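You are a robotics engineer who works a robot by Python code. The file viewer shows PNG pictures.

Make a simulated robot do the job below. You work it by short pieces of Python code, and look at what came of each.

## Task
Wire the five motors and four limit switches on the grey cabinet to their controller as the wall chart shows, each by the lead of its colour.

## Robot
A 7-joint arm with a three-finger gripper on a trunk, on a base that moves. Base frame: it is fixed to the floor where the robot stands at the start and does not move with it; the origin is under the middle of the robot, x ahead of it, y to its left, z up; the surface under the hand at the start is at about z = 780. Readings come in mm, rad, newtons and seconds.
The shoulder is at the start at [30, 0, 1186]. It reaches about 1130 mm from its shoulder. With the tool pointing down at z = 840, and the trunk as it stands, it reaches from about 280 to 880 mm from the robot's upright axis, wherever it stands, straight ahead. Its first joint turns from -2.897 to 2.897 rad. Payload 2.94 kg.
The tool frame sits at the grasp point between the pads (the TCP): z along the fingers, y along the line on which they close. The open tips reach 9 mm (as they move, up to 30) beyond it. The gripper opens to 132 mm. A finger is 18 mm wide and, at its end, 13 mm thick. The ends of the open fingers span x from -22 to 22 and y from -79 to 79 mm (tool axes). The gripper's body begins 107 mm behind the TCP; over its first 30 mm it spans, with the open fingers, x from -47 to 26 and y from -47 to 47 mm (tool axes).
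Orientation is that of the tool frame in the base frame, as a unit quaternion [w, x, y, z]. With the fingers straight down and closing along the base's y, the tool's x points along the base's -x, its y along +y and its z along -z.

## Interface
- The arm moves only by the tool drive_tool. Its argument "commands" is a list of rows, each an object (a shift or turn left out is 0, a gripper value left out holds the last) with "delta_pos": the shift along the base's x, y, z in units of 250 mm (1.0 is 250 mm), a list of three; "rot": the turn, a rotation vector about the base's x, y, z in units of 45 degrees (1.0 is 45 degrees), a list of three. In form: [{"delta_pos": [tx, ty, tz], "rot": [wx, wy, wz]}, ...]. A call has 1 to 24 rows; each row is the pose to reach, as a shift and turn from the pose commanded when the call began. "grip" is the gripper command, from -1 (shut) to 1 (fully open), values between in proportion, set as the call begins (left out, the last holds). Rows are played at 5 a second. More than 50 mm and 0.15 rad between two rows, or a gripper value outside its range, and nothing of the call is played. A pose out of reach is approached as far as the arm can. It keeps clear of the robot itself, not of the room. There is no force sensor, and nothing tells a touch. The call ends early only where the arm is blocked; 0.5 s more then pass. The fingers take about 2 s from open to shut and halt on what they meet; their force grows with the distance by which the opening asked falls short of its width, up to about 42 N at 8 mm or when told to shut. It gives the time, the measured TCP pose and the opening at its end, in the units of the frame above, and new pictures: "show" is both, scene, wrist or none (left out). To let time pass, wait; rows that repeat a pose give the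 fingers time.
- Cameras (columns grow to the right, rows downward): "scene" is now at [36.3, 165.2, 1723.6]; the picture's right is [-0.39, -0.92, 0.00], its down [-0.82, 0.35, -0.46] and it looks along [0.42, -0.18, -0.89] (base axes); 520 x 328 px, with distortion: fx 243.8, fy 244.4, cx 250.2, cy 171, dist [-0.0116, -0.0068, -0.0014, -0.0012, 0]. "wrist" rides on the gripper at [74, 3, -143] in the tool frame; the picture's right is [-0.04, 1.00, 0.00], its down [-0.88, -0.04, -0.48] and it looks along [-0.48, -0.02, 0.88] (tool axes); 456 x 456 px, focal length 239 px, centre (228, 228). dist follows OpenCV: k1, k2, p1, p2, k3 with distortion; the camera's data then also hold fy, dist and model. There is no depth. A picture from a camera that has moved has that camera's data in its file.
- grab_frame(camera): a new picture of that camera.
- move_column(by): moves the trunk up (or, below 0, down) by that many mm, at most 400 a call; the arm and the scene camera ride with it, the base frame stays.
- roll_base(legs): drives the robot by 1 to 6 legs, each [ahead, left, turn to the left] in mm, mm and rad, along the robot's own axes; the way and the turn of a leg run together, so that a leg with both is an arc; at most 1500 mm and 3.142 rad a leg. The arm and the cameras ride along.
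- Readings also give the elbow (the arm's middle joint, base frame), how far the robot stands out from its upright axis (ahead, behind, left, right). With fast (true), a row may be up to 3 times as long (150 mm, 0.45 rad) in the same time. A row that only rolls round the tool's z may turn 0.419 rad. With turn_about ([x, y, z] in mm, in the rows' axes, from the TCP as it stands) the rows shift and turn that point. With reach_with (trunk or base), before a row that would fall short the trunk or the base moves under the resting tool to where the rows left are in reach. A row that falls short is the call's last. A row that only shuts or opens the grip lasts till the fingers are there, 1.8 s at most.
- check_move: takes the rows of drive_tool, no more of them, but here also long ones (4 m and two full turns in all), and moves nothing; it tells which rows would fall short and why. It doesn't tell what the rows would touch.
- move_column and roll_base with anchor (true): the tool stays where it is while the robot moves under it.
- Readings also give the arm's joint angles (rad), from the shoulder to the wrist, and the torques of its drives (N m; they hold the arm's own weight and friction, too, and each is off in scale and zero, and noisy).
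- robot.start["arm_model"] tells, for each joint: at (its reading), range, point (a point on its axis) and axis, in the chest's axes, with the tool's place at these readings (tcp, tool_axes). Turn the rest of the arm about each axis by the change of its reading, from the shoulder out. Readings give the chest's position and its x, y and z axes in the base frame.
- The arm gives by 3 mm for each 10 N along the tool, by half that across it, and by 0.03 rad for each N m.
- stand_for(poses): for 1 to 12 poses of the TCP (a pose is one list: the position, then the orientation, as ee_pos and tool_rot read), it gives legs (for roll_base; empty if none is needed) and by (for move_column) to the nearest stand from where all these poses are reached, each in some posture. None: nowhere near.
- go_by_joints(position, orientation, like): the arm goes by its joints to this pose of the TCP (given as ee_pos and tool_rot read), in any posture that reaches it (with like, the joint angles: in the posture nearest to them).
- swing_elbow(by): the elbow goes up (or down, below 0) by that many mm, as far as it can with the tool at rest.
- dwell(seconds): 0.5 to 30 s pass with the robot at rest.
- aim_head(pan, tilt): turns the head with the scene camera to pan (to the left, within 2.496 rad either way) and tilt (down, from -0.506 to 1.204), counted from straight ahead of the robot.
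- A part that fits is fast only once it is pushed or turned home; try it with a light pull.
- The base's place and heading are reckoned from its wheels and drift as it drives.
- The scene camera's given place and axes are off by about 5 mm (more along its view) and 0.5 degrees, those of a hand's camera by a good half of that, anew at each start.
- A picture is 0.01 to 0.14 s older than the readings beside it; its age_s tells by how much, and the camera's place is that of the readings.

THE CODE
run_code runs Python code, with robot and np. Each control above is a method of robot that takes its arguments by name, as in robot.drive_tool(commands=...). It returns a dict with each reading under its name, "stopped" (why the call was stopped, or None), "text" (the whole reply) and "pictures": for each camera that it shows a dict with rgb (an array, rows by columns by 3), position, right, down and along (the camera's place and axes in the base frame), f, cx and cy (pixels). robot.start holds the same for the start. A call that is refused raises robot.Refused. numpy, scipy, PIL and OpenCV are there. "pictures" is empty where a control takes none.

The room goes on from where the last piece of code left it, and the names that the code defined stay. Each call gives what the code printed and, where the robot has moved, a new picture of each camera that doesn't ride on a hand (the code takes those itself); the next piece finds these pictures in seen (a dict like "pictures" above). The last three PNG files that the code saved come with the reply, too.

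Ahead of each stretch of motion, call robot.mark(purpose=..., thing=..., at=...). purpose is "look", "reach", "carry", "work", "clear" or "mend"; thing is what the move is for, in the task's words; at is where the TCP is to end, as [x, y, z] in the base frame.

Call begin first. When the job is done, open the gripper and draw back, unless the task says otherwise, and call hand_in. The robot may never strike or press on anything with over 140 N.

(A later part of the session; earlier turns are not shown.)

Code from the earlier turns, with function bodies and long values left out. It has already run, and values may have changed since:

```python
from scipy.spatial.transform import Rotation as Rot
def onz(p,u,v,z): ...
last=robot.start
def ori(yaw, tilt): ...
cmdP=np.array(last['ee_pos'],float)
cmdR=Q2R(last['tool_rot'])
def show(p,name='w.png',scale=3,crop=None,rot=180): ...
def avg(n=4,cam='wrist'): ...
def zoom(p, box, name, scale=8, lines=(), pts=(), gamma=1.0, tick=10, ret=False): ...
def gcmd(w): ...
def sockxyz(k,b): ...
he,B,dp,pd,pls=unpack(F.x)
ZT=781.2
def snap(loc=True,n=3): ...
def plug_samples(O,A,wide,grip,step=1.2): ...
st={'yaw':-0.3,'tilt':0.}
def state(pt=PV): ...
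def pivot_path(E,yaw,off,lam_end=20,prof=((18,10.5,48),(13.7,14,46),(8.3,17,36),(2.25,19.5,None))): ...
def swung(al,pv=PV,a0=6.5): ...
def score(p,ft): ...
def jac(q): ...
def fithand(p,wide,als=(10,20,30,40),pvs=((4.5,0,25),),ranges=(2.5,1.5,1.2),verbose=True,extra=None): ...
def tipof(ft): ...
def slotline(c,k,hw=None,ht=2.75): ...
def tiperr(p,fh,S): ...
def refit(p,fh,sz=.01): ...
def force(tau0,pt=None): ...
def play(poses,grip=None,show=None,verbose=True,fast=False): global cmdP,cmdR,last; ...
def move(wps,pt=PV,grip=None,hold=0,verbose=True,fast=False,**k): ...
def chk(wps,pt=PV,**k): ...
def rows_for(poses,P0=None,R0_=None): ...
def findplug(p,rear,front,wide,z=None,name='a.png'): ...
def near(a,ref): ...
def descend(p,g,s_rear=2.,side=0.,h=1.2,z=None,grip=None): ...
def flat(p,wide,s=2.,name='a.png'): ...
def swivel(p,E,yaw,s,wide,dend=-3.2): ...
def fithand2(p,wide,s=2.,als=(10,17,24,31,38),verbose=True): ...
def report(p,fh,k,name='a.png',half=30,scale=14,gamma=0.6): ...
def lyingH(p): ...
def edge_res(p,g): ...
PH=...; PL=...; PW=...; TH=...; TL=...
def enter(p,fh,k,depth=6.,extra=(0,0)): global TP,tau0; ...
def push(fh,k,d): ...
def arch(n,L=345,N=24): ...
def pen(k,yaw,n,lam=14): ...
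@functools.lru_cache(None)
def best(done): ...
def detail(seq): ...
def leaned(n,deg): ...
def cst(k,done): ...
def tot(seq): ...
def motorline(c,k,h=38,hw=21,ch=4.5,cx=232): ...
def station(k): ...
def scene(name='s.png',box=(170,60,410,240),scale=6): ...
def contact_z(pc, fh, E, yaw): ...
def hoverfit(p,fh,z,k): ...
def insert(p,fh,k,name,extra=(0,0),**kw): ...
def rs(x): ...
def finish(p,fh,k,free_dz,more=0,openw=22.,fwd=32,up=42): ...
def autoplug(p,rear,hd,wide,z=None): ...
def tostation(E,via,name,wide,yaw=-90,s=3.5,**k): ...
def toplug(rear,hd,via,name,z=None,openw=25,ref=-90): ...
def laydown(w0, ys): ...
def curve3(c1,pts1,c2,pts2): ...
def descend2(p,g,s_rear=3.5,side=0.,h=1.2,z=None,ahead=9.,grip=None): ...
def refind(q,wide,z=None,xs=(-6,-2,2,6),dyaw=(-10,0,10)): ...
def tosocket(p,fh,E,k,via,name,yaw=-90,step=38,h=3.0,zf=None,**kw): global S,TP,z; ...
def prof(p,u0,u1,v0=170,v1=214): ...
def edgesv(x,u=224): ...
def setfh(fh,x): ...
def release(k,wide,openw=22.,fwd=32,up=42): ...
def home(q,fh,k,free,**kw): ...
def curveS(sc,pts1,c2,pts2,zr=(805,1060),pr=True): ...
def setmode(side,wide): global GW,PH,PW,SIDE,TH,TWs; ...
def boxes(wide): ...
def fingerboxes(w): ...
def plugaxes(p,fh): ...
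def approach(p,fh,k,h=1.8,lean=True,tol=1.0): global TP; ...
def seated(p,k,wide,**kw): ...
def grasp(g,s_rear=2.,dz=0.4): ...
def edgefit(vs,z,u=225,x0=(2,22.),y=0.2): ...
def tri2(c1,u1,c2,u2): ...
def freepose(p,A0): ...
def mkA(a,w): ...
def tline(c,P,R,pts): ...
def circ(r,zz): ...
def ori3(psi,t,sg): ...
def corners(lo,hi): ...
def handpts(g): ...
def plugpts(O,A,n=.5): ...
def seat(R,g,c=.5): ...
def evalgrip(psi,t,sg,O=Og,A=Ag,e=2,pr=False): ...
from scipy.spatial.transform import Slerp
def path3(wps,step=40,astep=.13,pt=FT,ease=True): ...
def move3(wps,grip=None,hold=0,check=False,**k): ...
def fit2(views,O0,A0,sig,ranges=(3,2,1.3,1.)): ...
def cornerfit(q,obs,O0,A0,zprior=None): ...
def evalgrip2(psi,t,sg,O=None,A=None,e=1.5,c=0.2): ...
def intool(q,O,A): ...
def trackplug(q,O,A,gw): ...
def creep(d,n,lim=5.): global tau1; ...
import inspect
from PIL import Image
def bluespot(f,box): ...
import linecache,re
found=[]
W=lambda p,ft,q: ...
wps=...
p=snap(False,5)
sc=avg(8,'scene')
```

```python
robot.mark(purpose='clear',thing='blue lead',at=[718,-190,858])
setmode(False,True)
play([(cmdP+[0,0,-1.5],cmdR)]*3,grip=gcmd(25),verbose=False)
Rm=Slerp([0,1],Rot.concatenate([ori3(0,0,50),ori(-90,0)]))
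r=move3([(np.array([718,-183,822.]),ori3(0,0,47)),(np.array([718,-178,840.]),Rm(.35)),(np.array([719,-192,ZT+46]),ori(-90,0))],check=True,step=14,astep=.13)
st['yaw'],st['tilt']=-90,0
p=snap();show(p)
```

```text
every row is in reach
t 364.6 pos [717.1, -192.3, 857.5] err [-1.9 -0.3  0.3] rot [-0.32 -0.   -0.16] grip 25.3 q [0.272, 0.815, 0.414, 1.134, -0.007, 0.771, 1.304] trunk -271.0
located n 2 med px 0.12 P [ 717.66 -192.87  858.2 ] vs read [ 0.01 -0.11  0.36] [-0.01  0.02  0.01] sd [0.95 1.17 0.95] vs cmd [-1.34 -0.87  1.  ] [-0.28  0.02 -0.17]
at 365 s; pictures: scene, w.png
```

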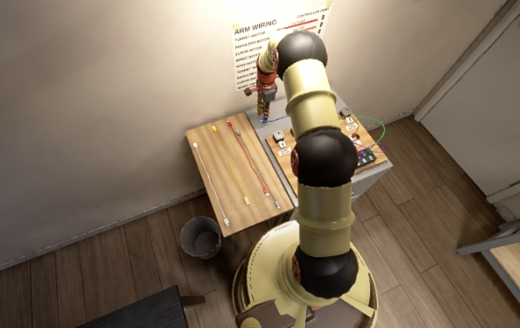

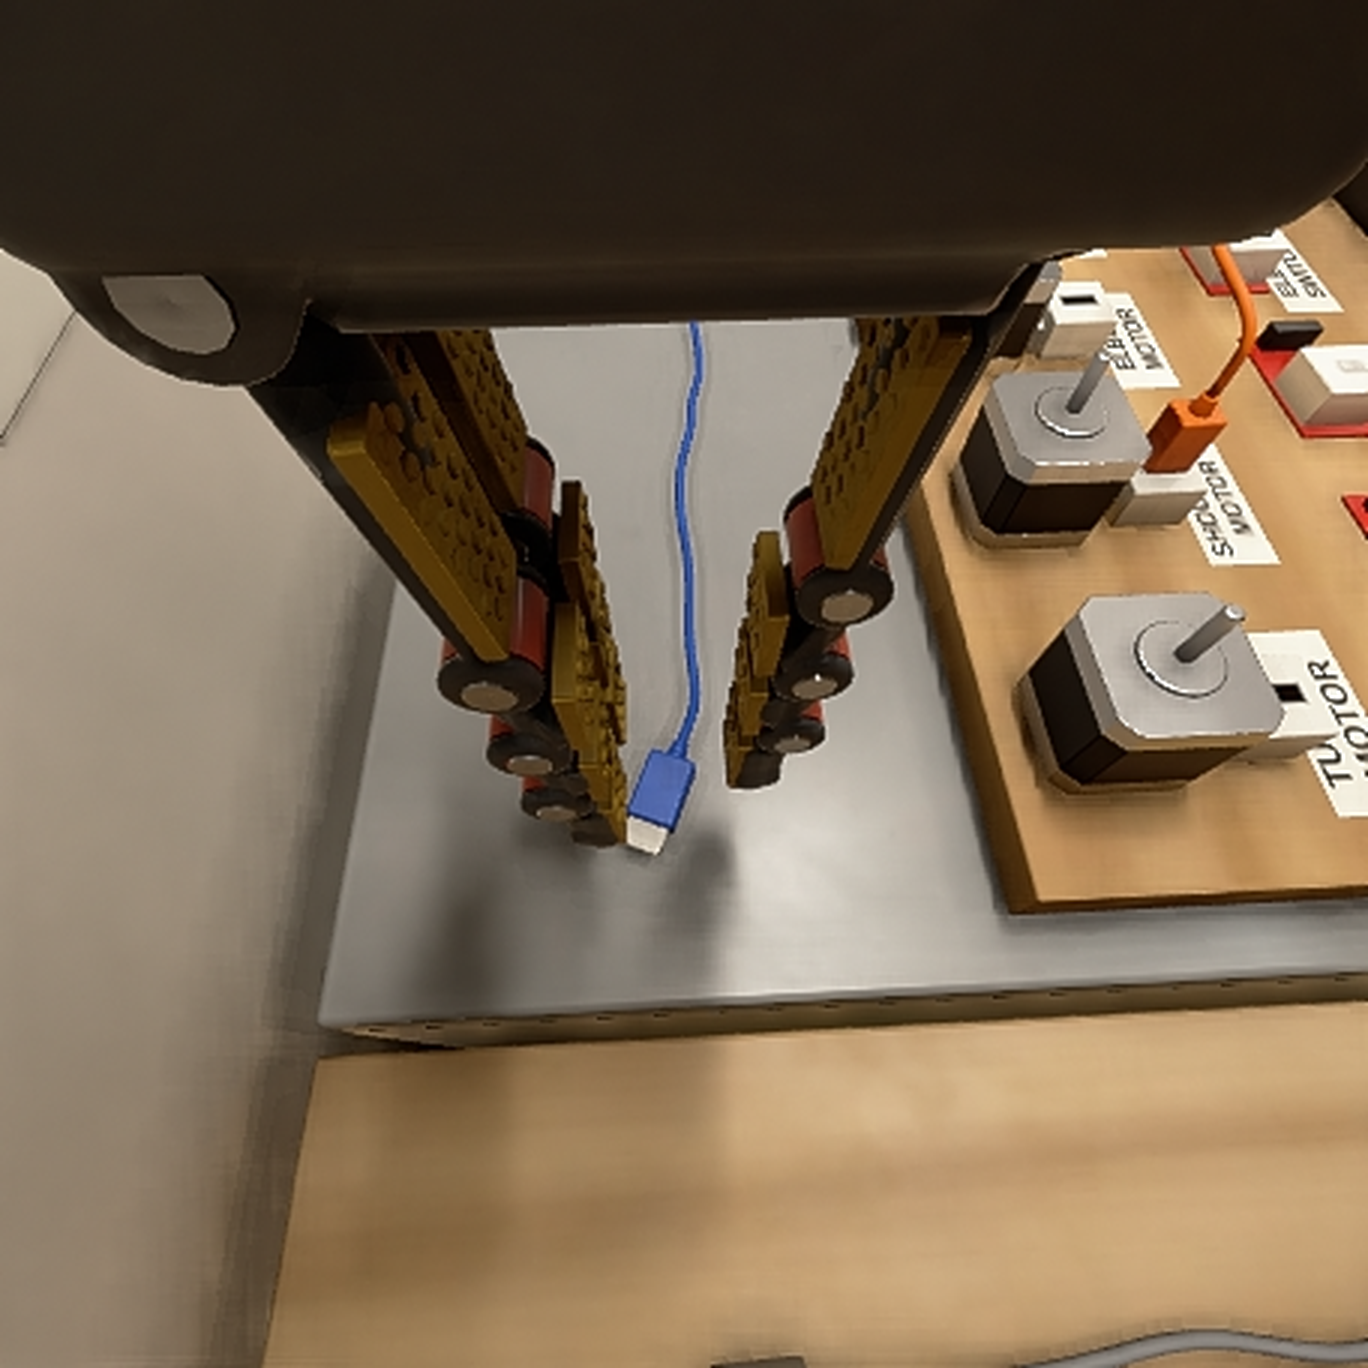

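```python
g=findplug(p,(672,755),(650,820),True)
robot.mark(purpose='reach',thing='blue lead plug',at=[g['x'][0],g['x'][1],ZT+31])
if g['rms']<.5:
    p,g=descend(p,g,3.5,0,1.6)
    show(p)
```

```text
plug rear [ 717.88 -209.47] heading 67.2 dz 0.1 rms 0.17
t 366.9 pos [718.3, -211.8, 814.9] err [ 0.43 -0.12  3.1 ] rot [-0.25 -0.03 -0.06] grip 25.3 q [0.298, 0.897, 0.419, 1.08, -0.003, 0.738, 1.674] trunk -271.0
no board patches; P [ 717.63 -211.63  814.75] vs cmd [-0.24  0.05  2.95]
in tool [ 2.81 -0.49 28.09] yaw err -0.6 rms 0.10 tip height 3.5 [-1.2, -38.72, -25.07, -9.75, -0.08, 0.2, -0.01]
at 367 s; pictures: scene, a.png, b.png, w.png
```

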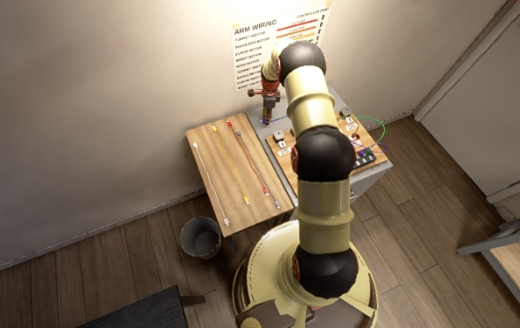

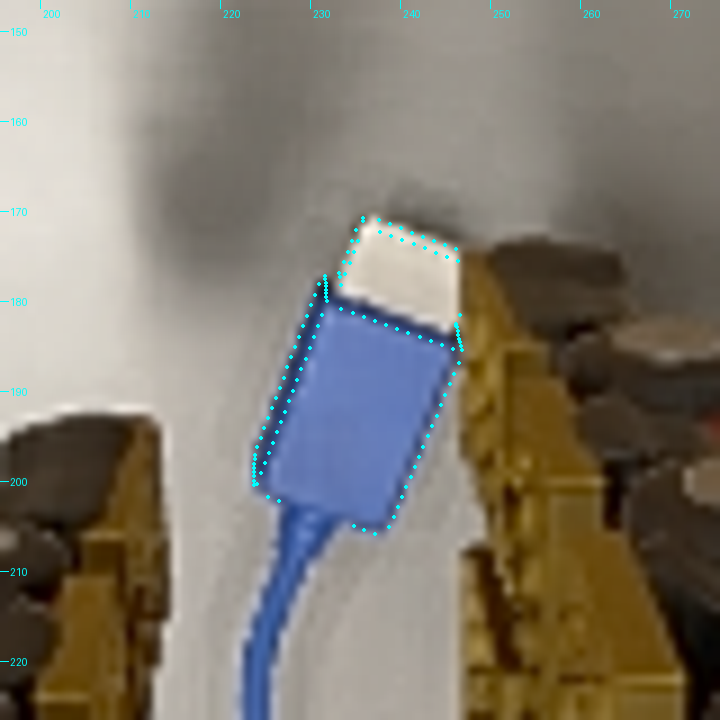

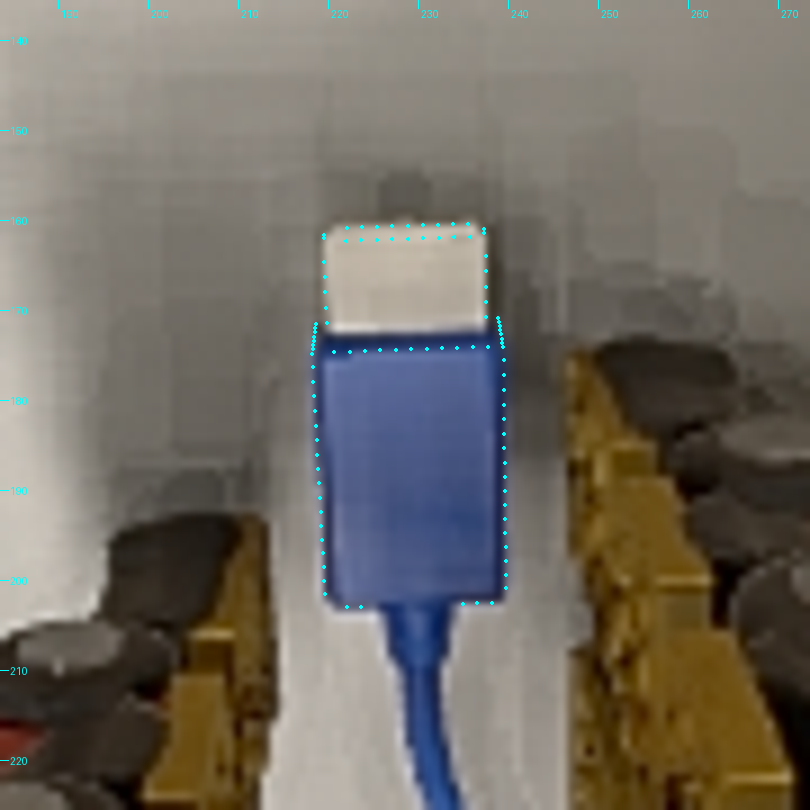

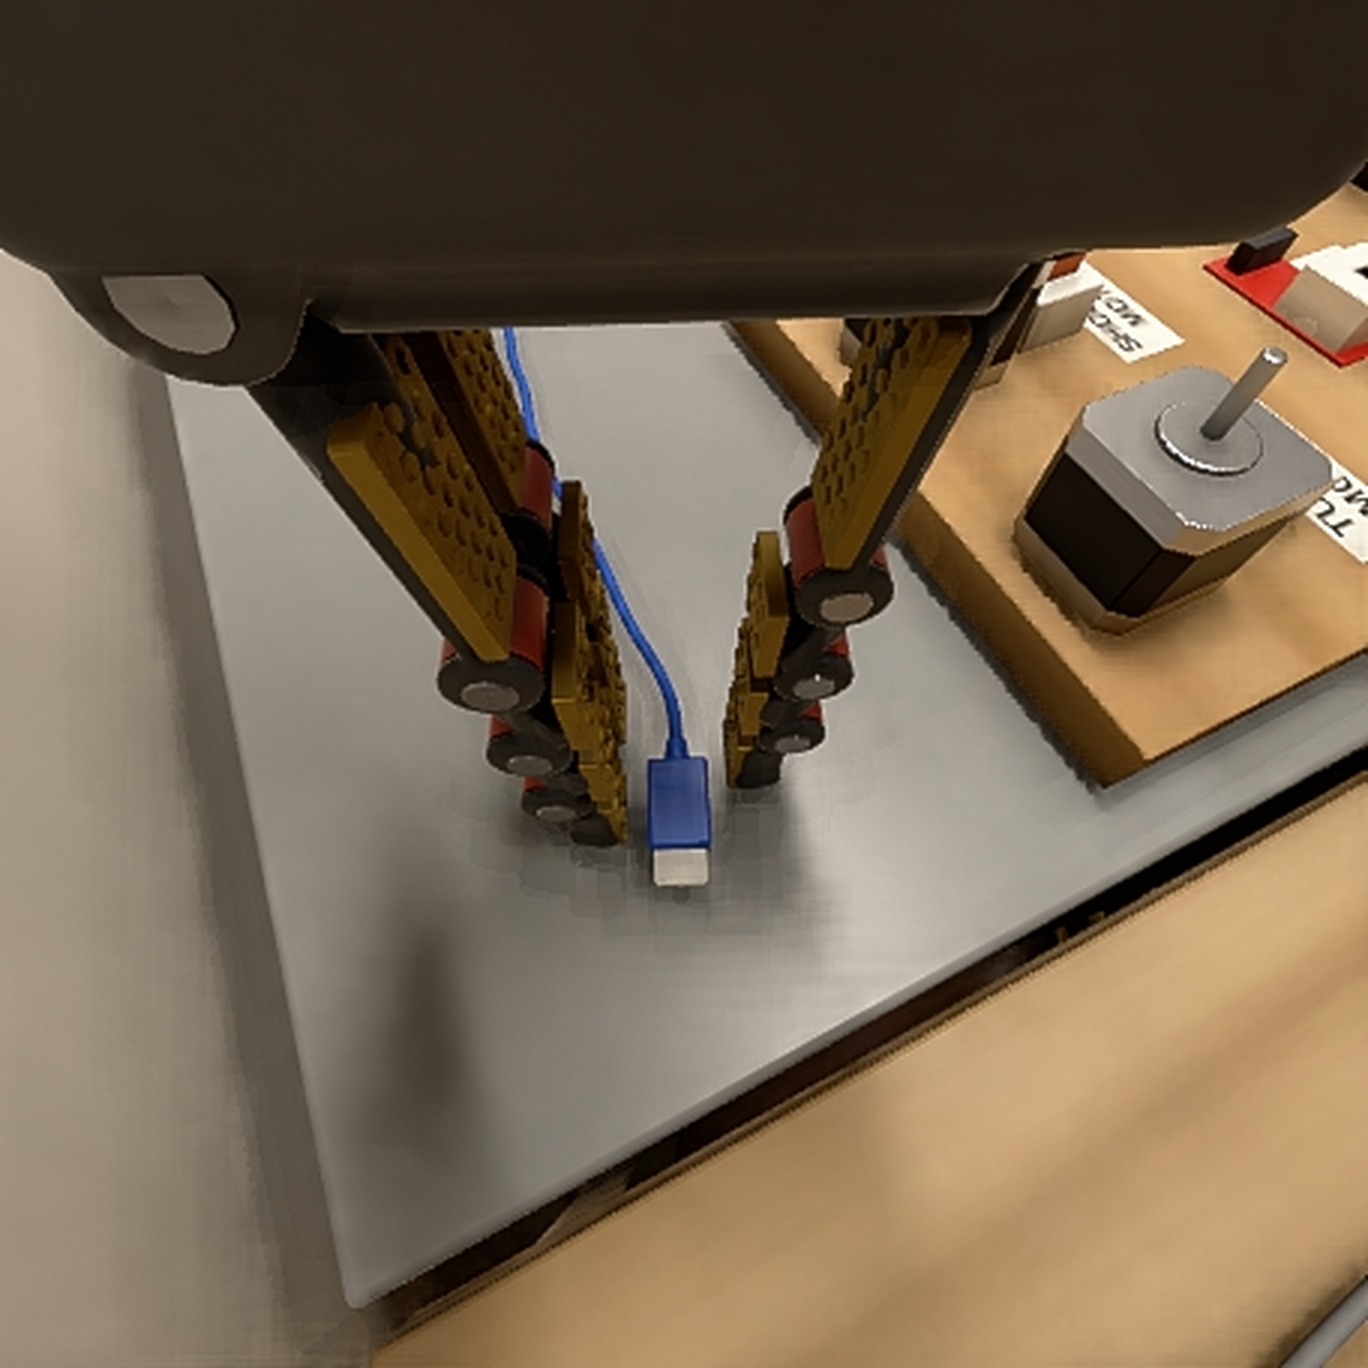

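```python
grasp(g,3.5,dz=-1.2)
print(last['grip_width'])
if 13.5<last['grip_width']<16.5:
    w0=state()
    robot.mark(purpose='carry',thing='blue lead',at=[690,-165,1200])
    wp=[w0+[0,0,35,0,0],(706,-190,940,-100,0),(694,-168,1090,-92,0),(690,-160,1140,-90,0),(690,-160,1172,-90,0)]
    if chk(wp): move(wp,step=24)
    p=snap(False,1);show(p,'a.png',2)
    sc=scene('b.png',(210,40,350,160),8)
```

```text
t 368.0 pos [717.2, -211.1, 811.5] err [-0.22  0.39  0.9 ] rot [-0.32  0.06 -0.06] grip 15.4 q [0.3, 0.901, 0.421, 1.079, -0.003, 0.737, 1.674] trunk -271.0
15.4
11 rows: every row is in reach
t 372.1 pos [689.1, -165.1, 1198.1] err [-0.9  1.4  1.4] rot [ 0.08 -0.08 -0.24] grip 15.4 q [0.25, 0.433, 0.243, 1.21, 0.002, 1.25, 1.326] trunk -271.0
at 374 s; pictures: scene, a.png, b.png
```

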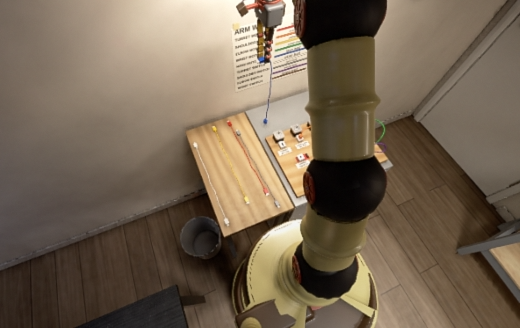

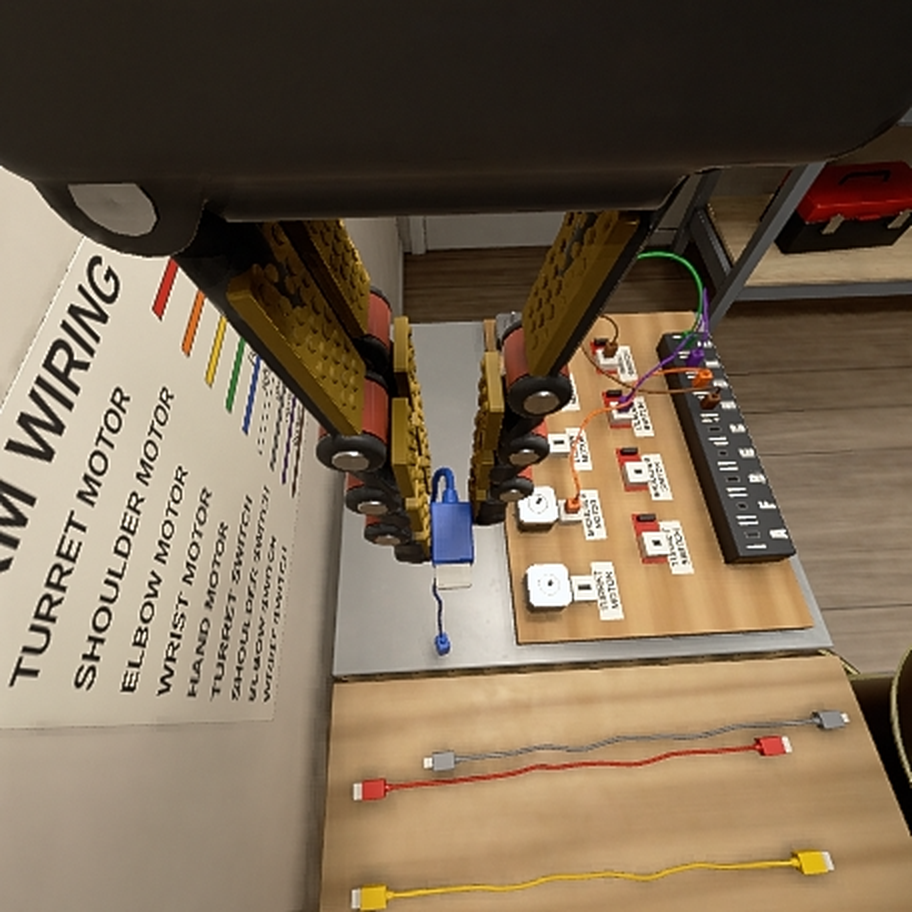

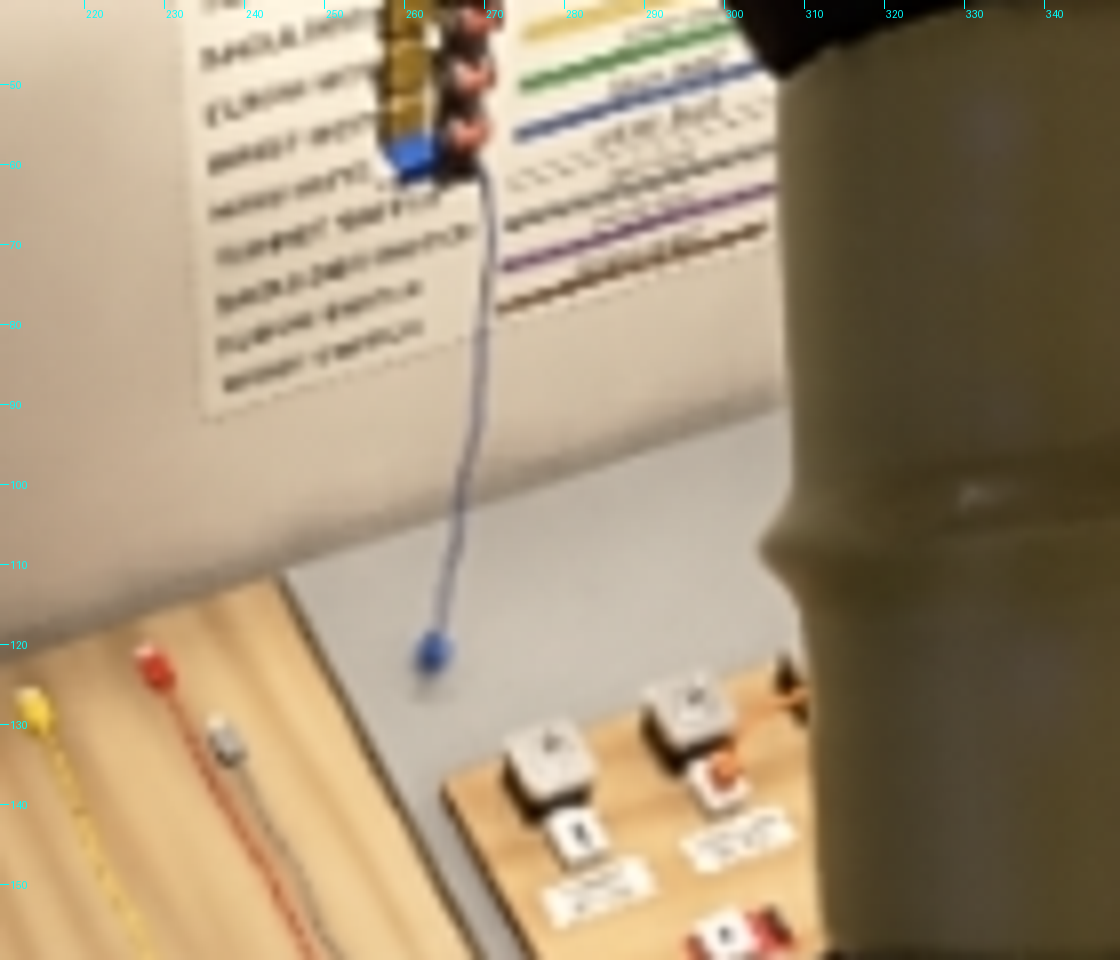

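```python
p=snap(False,3);zoom(p,(218,118,250,150),'b.png',16,gamma=.7)
E=station('m3');print(E)
p,fh=tostation(E,[(698,-210,1168,-90,0),(704,-272,1153,-90,0),(700,-345,1124,-90,0),(682,-405,1065,-90,3),(643,-436,992,-90,17),(607,-434,945,-90,36)],'blue lead plug',True,step=26)
sc=scene('s.png',(230,60,370,160),8)
```

```text
[ 589.02 -408.32  841.58]
15 rows: every row is in reach
t 380.0 pos [589.3, -421.6, 872.7] err [-1.22 -0.28  0.76] rot [-0.09 -0.12  0.14] grip 15.4 q [0.38, 0.565, 0.859, 1.176, -1.428, 0.773, 2.4] trunk -271.0
located n 2 med px 0.17 P [ 589.38 -421.68  873.07] vs read [-0.09 -0.69 -0.16] [-0.02 -0.03  0.  ] sd [0.34 0.69 0.57] vs cmd [-1.15 -0.36  1.13] [-0.15 -0.19  0.12]
in hand [ 2.93  0.47 24.67] 90.6 rms 0.26
pivot at [  0.45 -27.42  10.16]
at 380 s; pictures: scene, w.png, a.png, s.png
```

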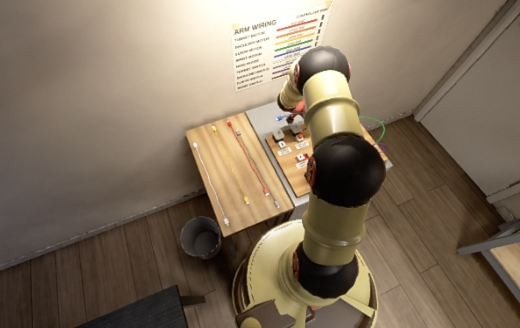

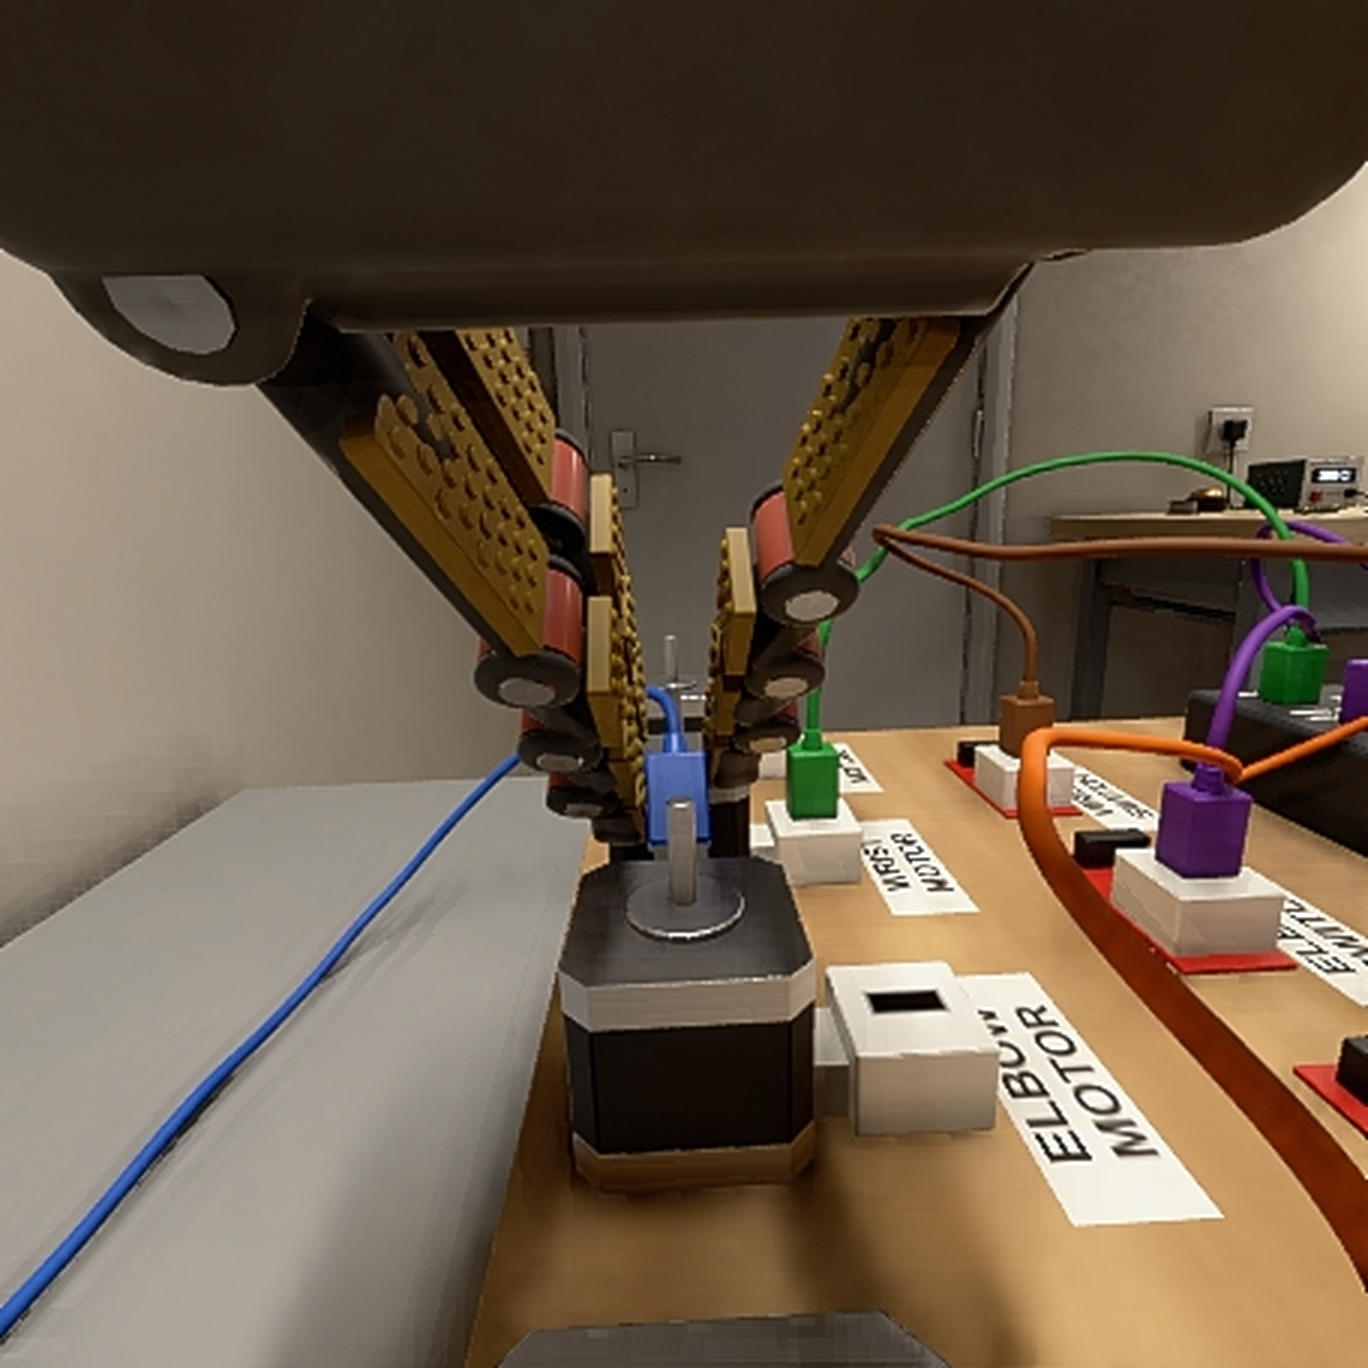

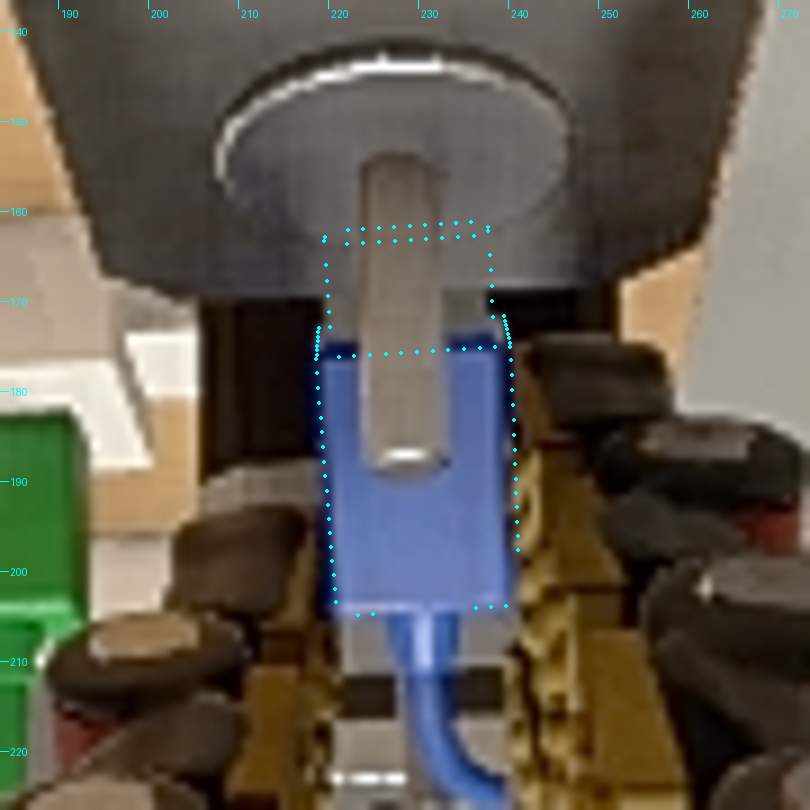

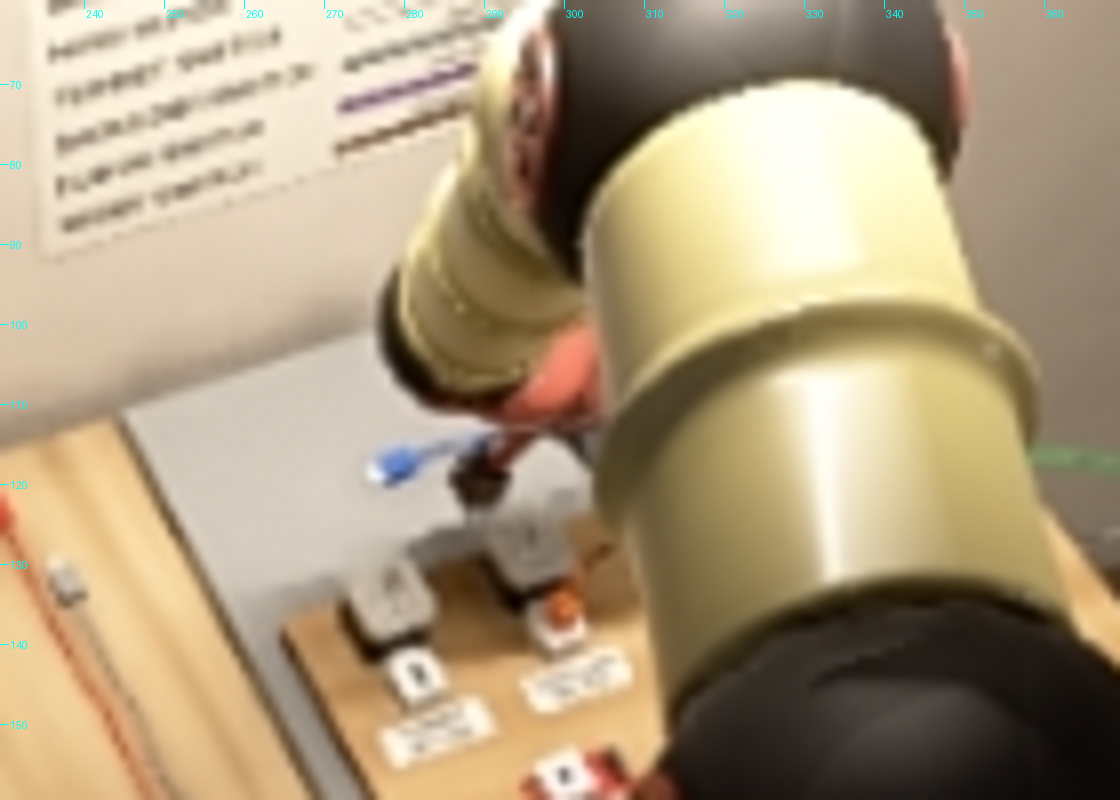

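```python
S=sockxyz('m5',B)
for lam in (12,16,20):
    print(lam);chk([(600,-470,930,-60,12),(590,-520,930,0,8),(560,-560,900,70,lam),(S[0],S[1],S[2]+24,90,lam),(S[0],S[1],S[2]-9,90,lam),(S[0],S[1]-32,S[2]+35,90,lam)],np.array([12,0,50.]))
robot.mark(purpose='work',thing='blue lead plug',at=list(E+[0,0,50]))
p,fh=swivel(p,E,-90,3.0,True,-4.8)
show(p)
```

```text
12
29 rows: every row is in reach
16
29 rows: every row is in reach
20
29 rows: every row is in reach
t 382.9 pos [588.2, -402.4, 889.0] err [-0.82 -1.58  3.21] rot [-0.2  -0.03 -0.16] grip 15.4 q [0.506, 0.599, 0.546, 1.339, -0.606, 0.56, 1.571] trunk -271.0
located n 3 med px 0.12 P [ 588.08 -401.72  888.74] vs read [-0.18  0.84 -0.11] [-0.08 -0.05 -0.12] sd [0.29 0.33 0.46] vs cmd [-0.94 -0.89  2.95] [-0.22 -0.07 -0.3 ]
in hand [ 3.86  0.5  21.85] alpha 7.8 rms 0.18 [0.48 0.18 0.39 0.34]
tongue top root/tip (back,up) [(np.float64(-0.1), np.float64(3.5)), (np.float64(1.6), np.float64(-3.9))]
at 383 s; pictures: scene, a.png, w.png
```

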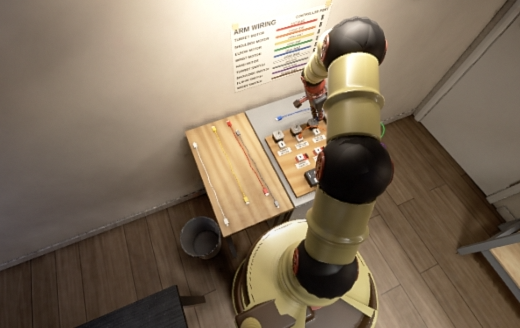

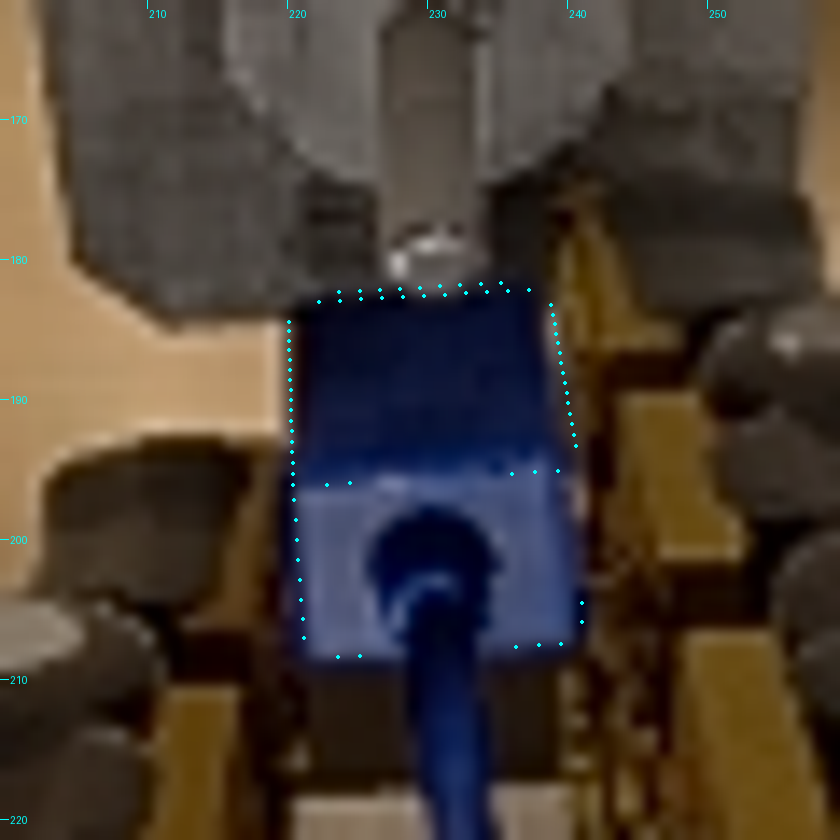

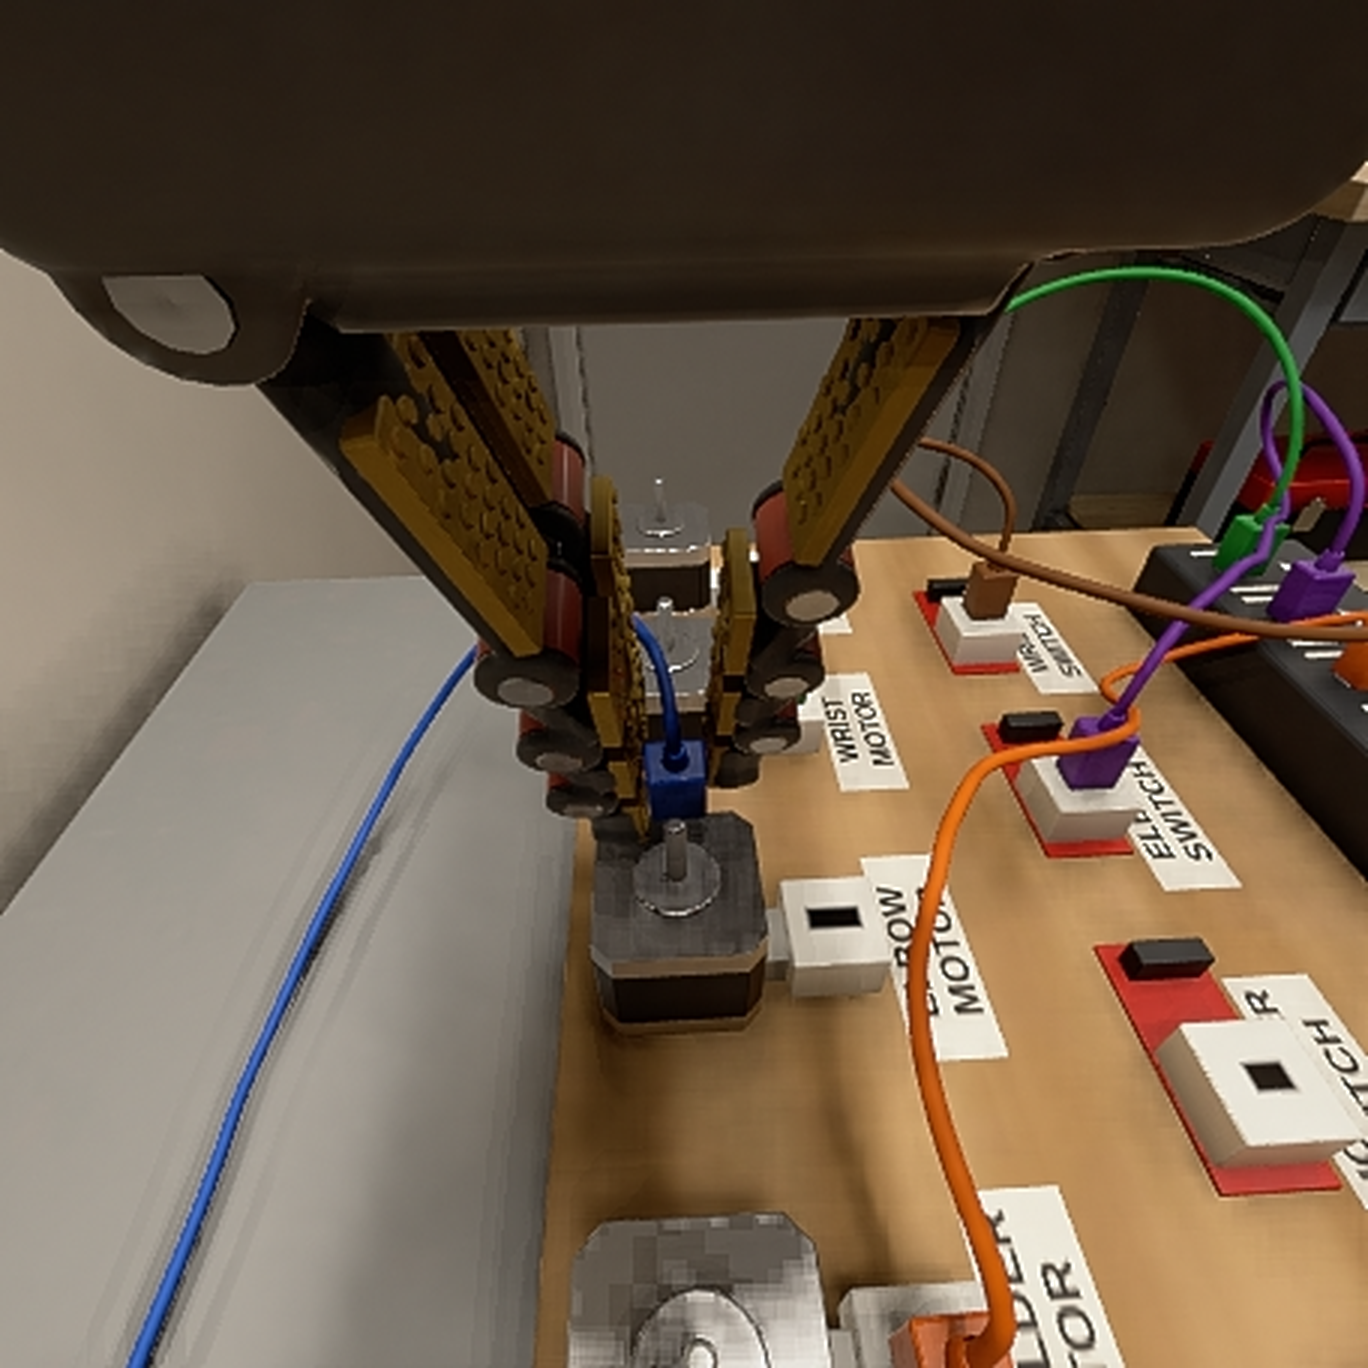

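```python
print(PL,TL,PW,PH,TH)
prof(p,222,225,172,212);prof(p,235,237,172,212)
print(edgesv(fh['x'],223.5) if True else None)
```

```text
21.836593085052346 7.668502253605432 14.960926336175175 10.881210782224986 4.302065544412554
172 [82 77 72] | 173 [85 80 75] | 174 [67 62 58] | 175 [29 24 21] | 176 [34 30 26] | 177 [20 15 12] | 178 [36 31 28] | 179 [30 26 23] | 180 [27 23 19] | 181 [35 31 28] | 182 [41 38 38] | 183 [10  9 16] | 184 [ 2  2 13] | 185 [ 3  4 18] | 186 [ 3  4 18] | 187 [ 3  4 20] | 188 [ 4  5 22] | 189 [ 6  9 28] | 190 [ 8 12 34] | 191 [12 14 40] | 192 [10 13 39] | 193 [10 14 44] | 194 [ 6 14 49] | 195 [ 9 21 64] | 196 [26 38 80] | 197 [ 68  77 114] | 198 [ 60  67 100] | 199 [57 64 96] | 200 [58 65 98] | 201 [ 62  69 101] | 202 [ 65  72 103] | 203 [ 66  72 104] | 204 [ 67  73 106] | 205 [ 62  68 102] | 206 [ 63  70 104] | 207 [ 66  73 108] | 208 [58 63 93] | 209 [15 14 31] | 210 [18 12 14] | 211 [22 13  8] | 
172 [61 56 52] | 173 [67 62 58] | 174 [41 37 34] | 175 [10  5  3] | 176 [11  7  5] | 177 [12  9  7] | 178 [15 12 10] | 179 [15 10  9] | 180 [18 13 12] | 181 [18 15 17] | 182 [ 9  9 18] | 183 [ 3  5 22] | 184 [ 3  6 27] | 185 [ 3  6 29] | 186 [ 4  7 30] | 187 [ 5  9 33] | 188 [ 4  8 33] | 189 [ 6 11 37] | 190 [ 8 13 41] | 191 [ 8 14 43] | 192 [ 8 15 45] | 193 [ 3 14 50] | 194 [ 9 23 66] | 195 [26 41 86] | 196 [ 50  63 106] | 197 [48 59 99] | 198 [47 57 95] | 199 [51 61 98] | 200 [ 59  68 102] | 201 [47 54 87] | 202 [38 46 79] | 203 [50 59 93] | 204 [47 56 91] | 205 [48 58 95] | 206 [47 58 95] | 207 [46 54 90] | 208 [25 28 53] | 209 [13  9 20] | 210 [18 10 10] | 211 [21 12  8] | 
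[182.27 182.7  195.96 208.79]
at 383 s; pictures: none, as the robot has not moved
```

```python
xa=edgefit([np.nan,182.6,196.0,208.6],22.2,223.5,x0=(3.8,8.),y=.5)
fh=setfh(fh,[xa[0],.5,22.2,np.radians(max(xa[1],8.05)),0,0])
p,fh=tosocket(p,fh,E,'m5',[(596,-440,885,-80,14),(606,-490,905,-30,8),(596,-545,905,35,7),(558,-567,884,82,7)],'blue lead plug',yaw=90,zf=22.2,step=34)
```

```text
z 22.2 x,alpha [3.66 8.12] res [-0.02 -0.06  0.08]
26 rows: every row is in reach
t 389.0 pos [547.6, -565.5, 877.8] err [-1.26  0.52  1.56] rot [ 0.01  0.16 -0.09] grip 15.4 q [0.859, 1.038, 0.246, 0.876, 0.093, 1.073, -2.478] trunk -271.0
located n 4 med px 0.23 P [ 548.5  -565.48  878.47] vs read [1.09 0.21 0.59] [ 0.    0.02 -0.11] sd [0.6  0.6  0.88] vs cmd [-0.36  0.55  2.23] [ 0.01  0.18 -0.2 ]
[(6.6, 4.0, 2.15), (6.4, 4.1, 2.07), (6.4, 4.1, 2.12), (6.8, 4.0, 2.21), (7.5, 3.8, 2.29)] -> [ 3.81  0.53 22.2 ] 7.5
m5 tip err [0.97 0.74 5.21] axis tilt [ 0.85 -0.34] yaw 0.4
at 389 s; pictures: scene, w.png, a.png
```

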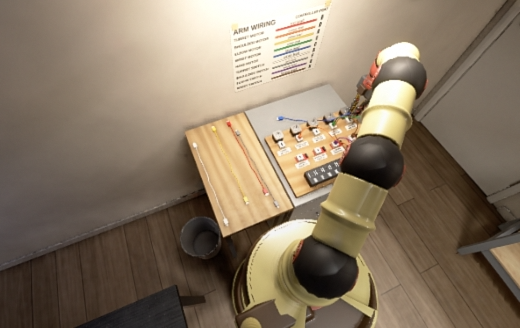

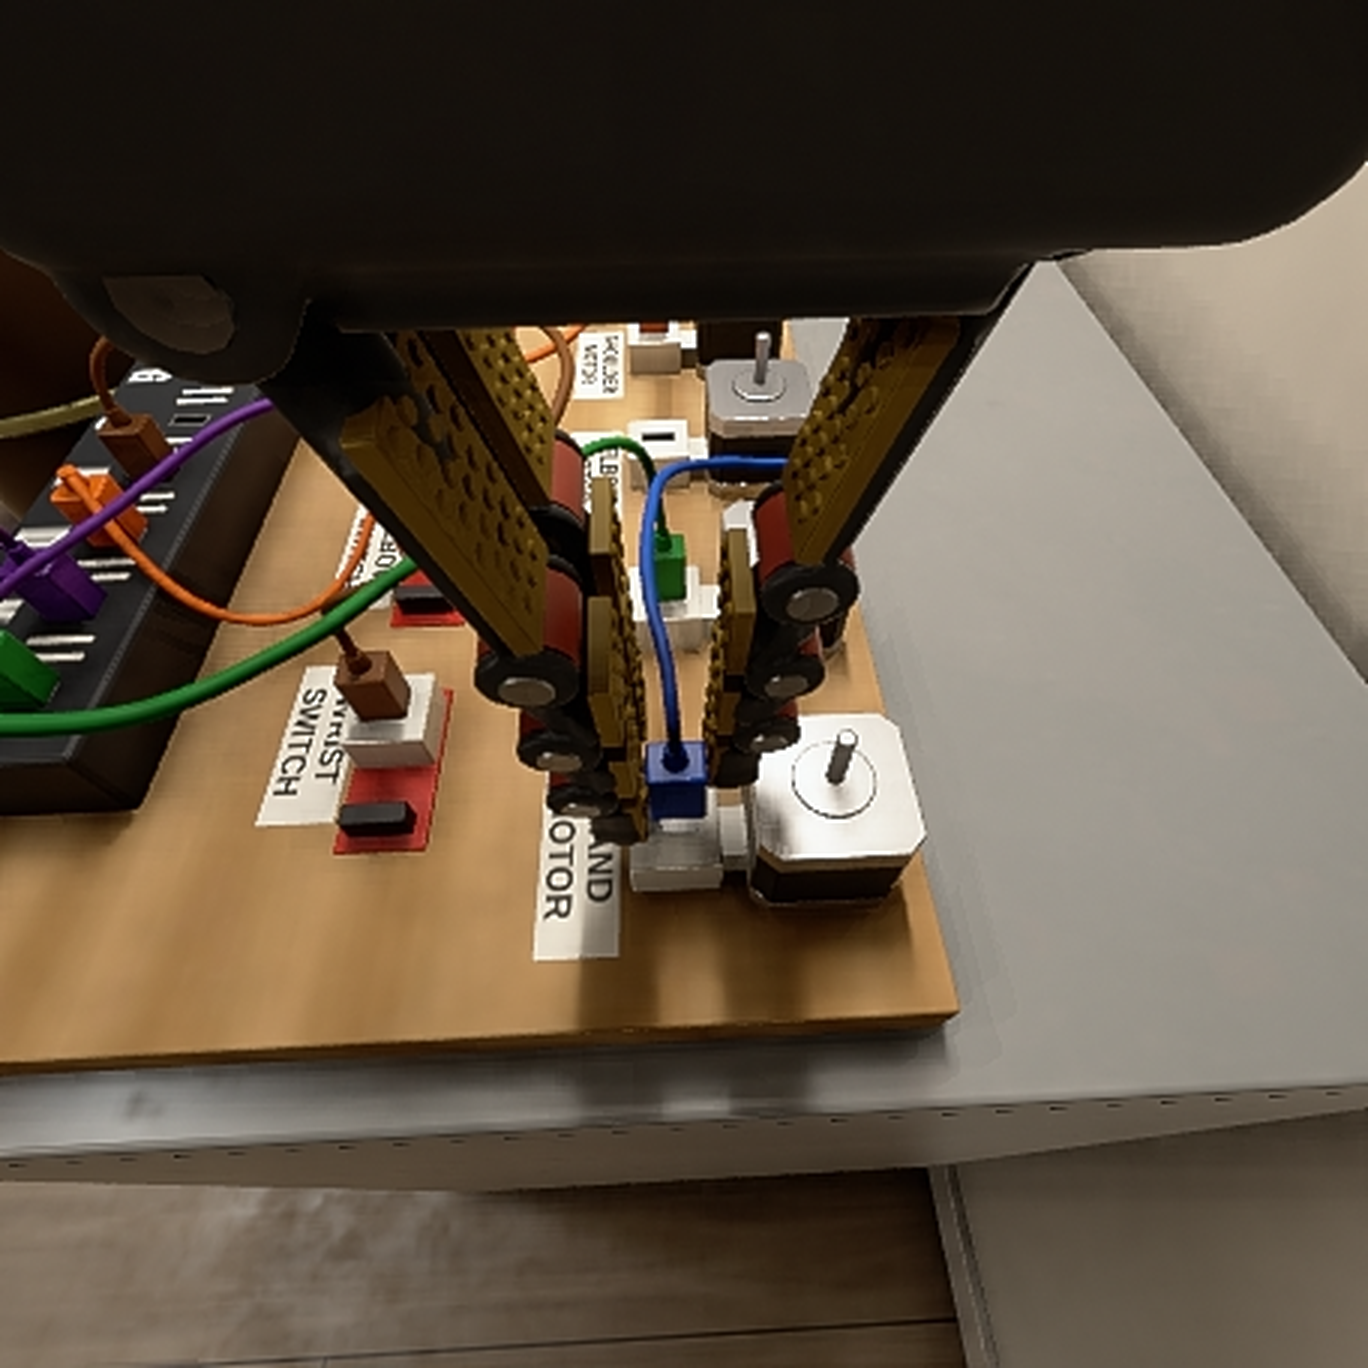

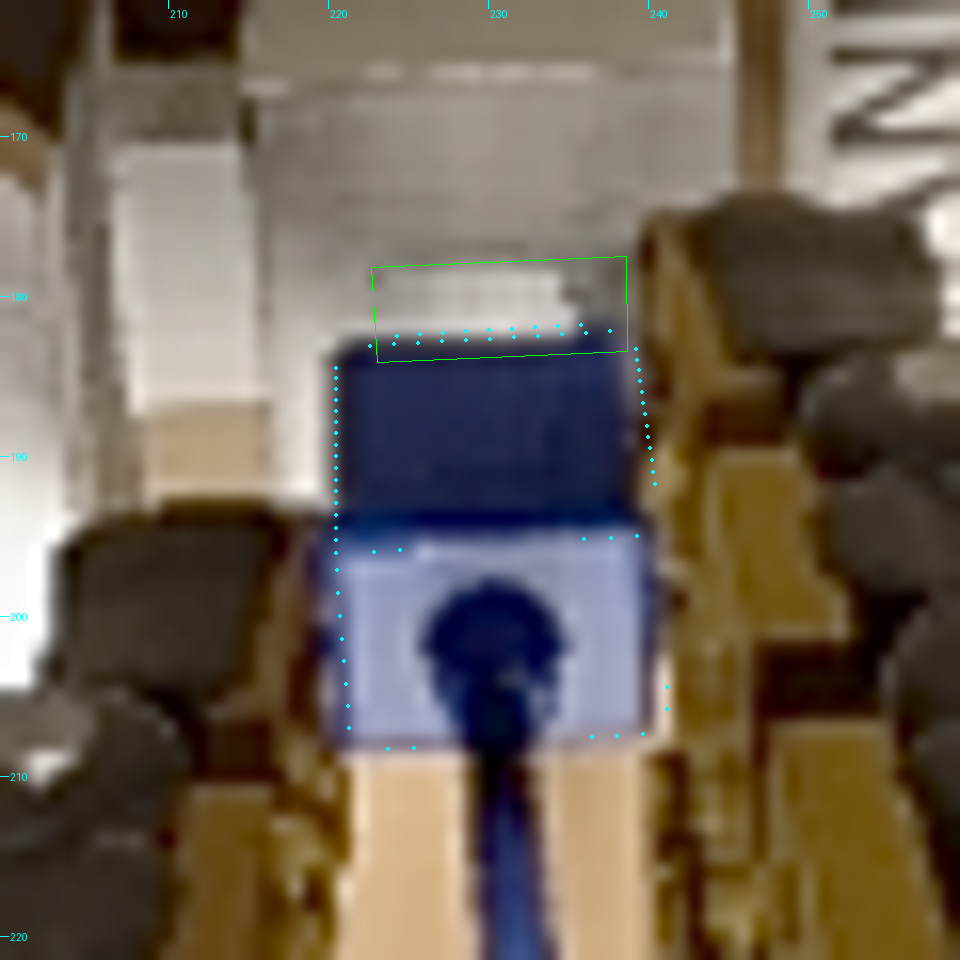

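```python
fh=setfh(fh,[3.72,.2,22.2,np.radians(7.9),0,0])
report(p,fh,'m5')
p=approach(p,fh,'m5',h=1.7)
report(p,fh,'m5',scale=16)
```

```text
m5 tip err [0.77 0.61 5.22] axis tilt [-0.18 -0.77] yaw -0.2
t 389.7 pos [548.8, -566.3, 873.0] err [0.71 0.33 0.28] rot [ 0.02  0.16 -0.01] grip 15.4 q [0.86, 1.042, 0.248, 0.874, 0.093, 1.068, -2.48] trunk -271.0
located n 2 med px 0.18 P [ 547.49 -565.79  874.64] vs read [0.17 0.53 0.88] [0.03 0.03 0.01] sd [0.68 0.71 0.98] vs cmd [-0.6   0.84  1.92] [ 0.03  0.19 -0.04]
m5 tip err [-0.24  0.31  1.39] axis tilt [-0.19 -0.75] yaw -0.1
at 390 s; pictures: scene, a.png
```

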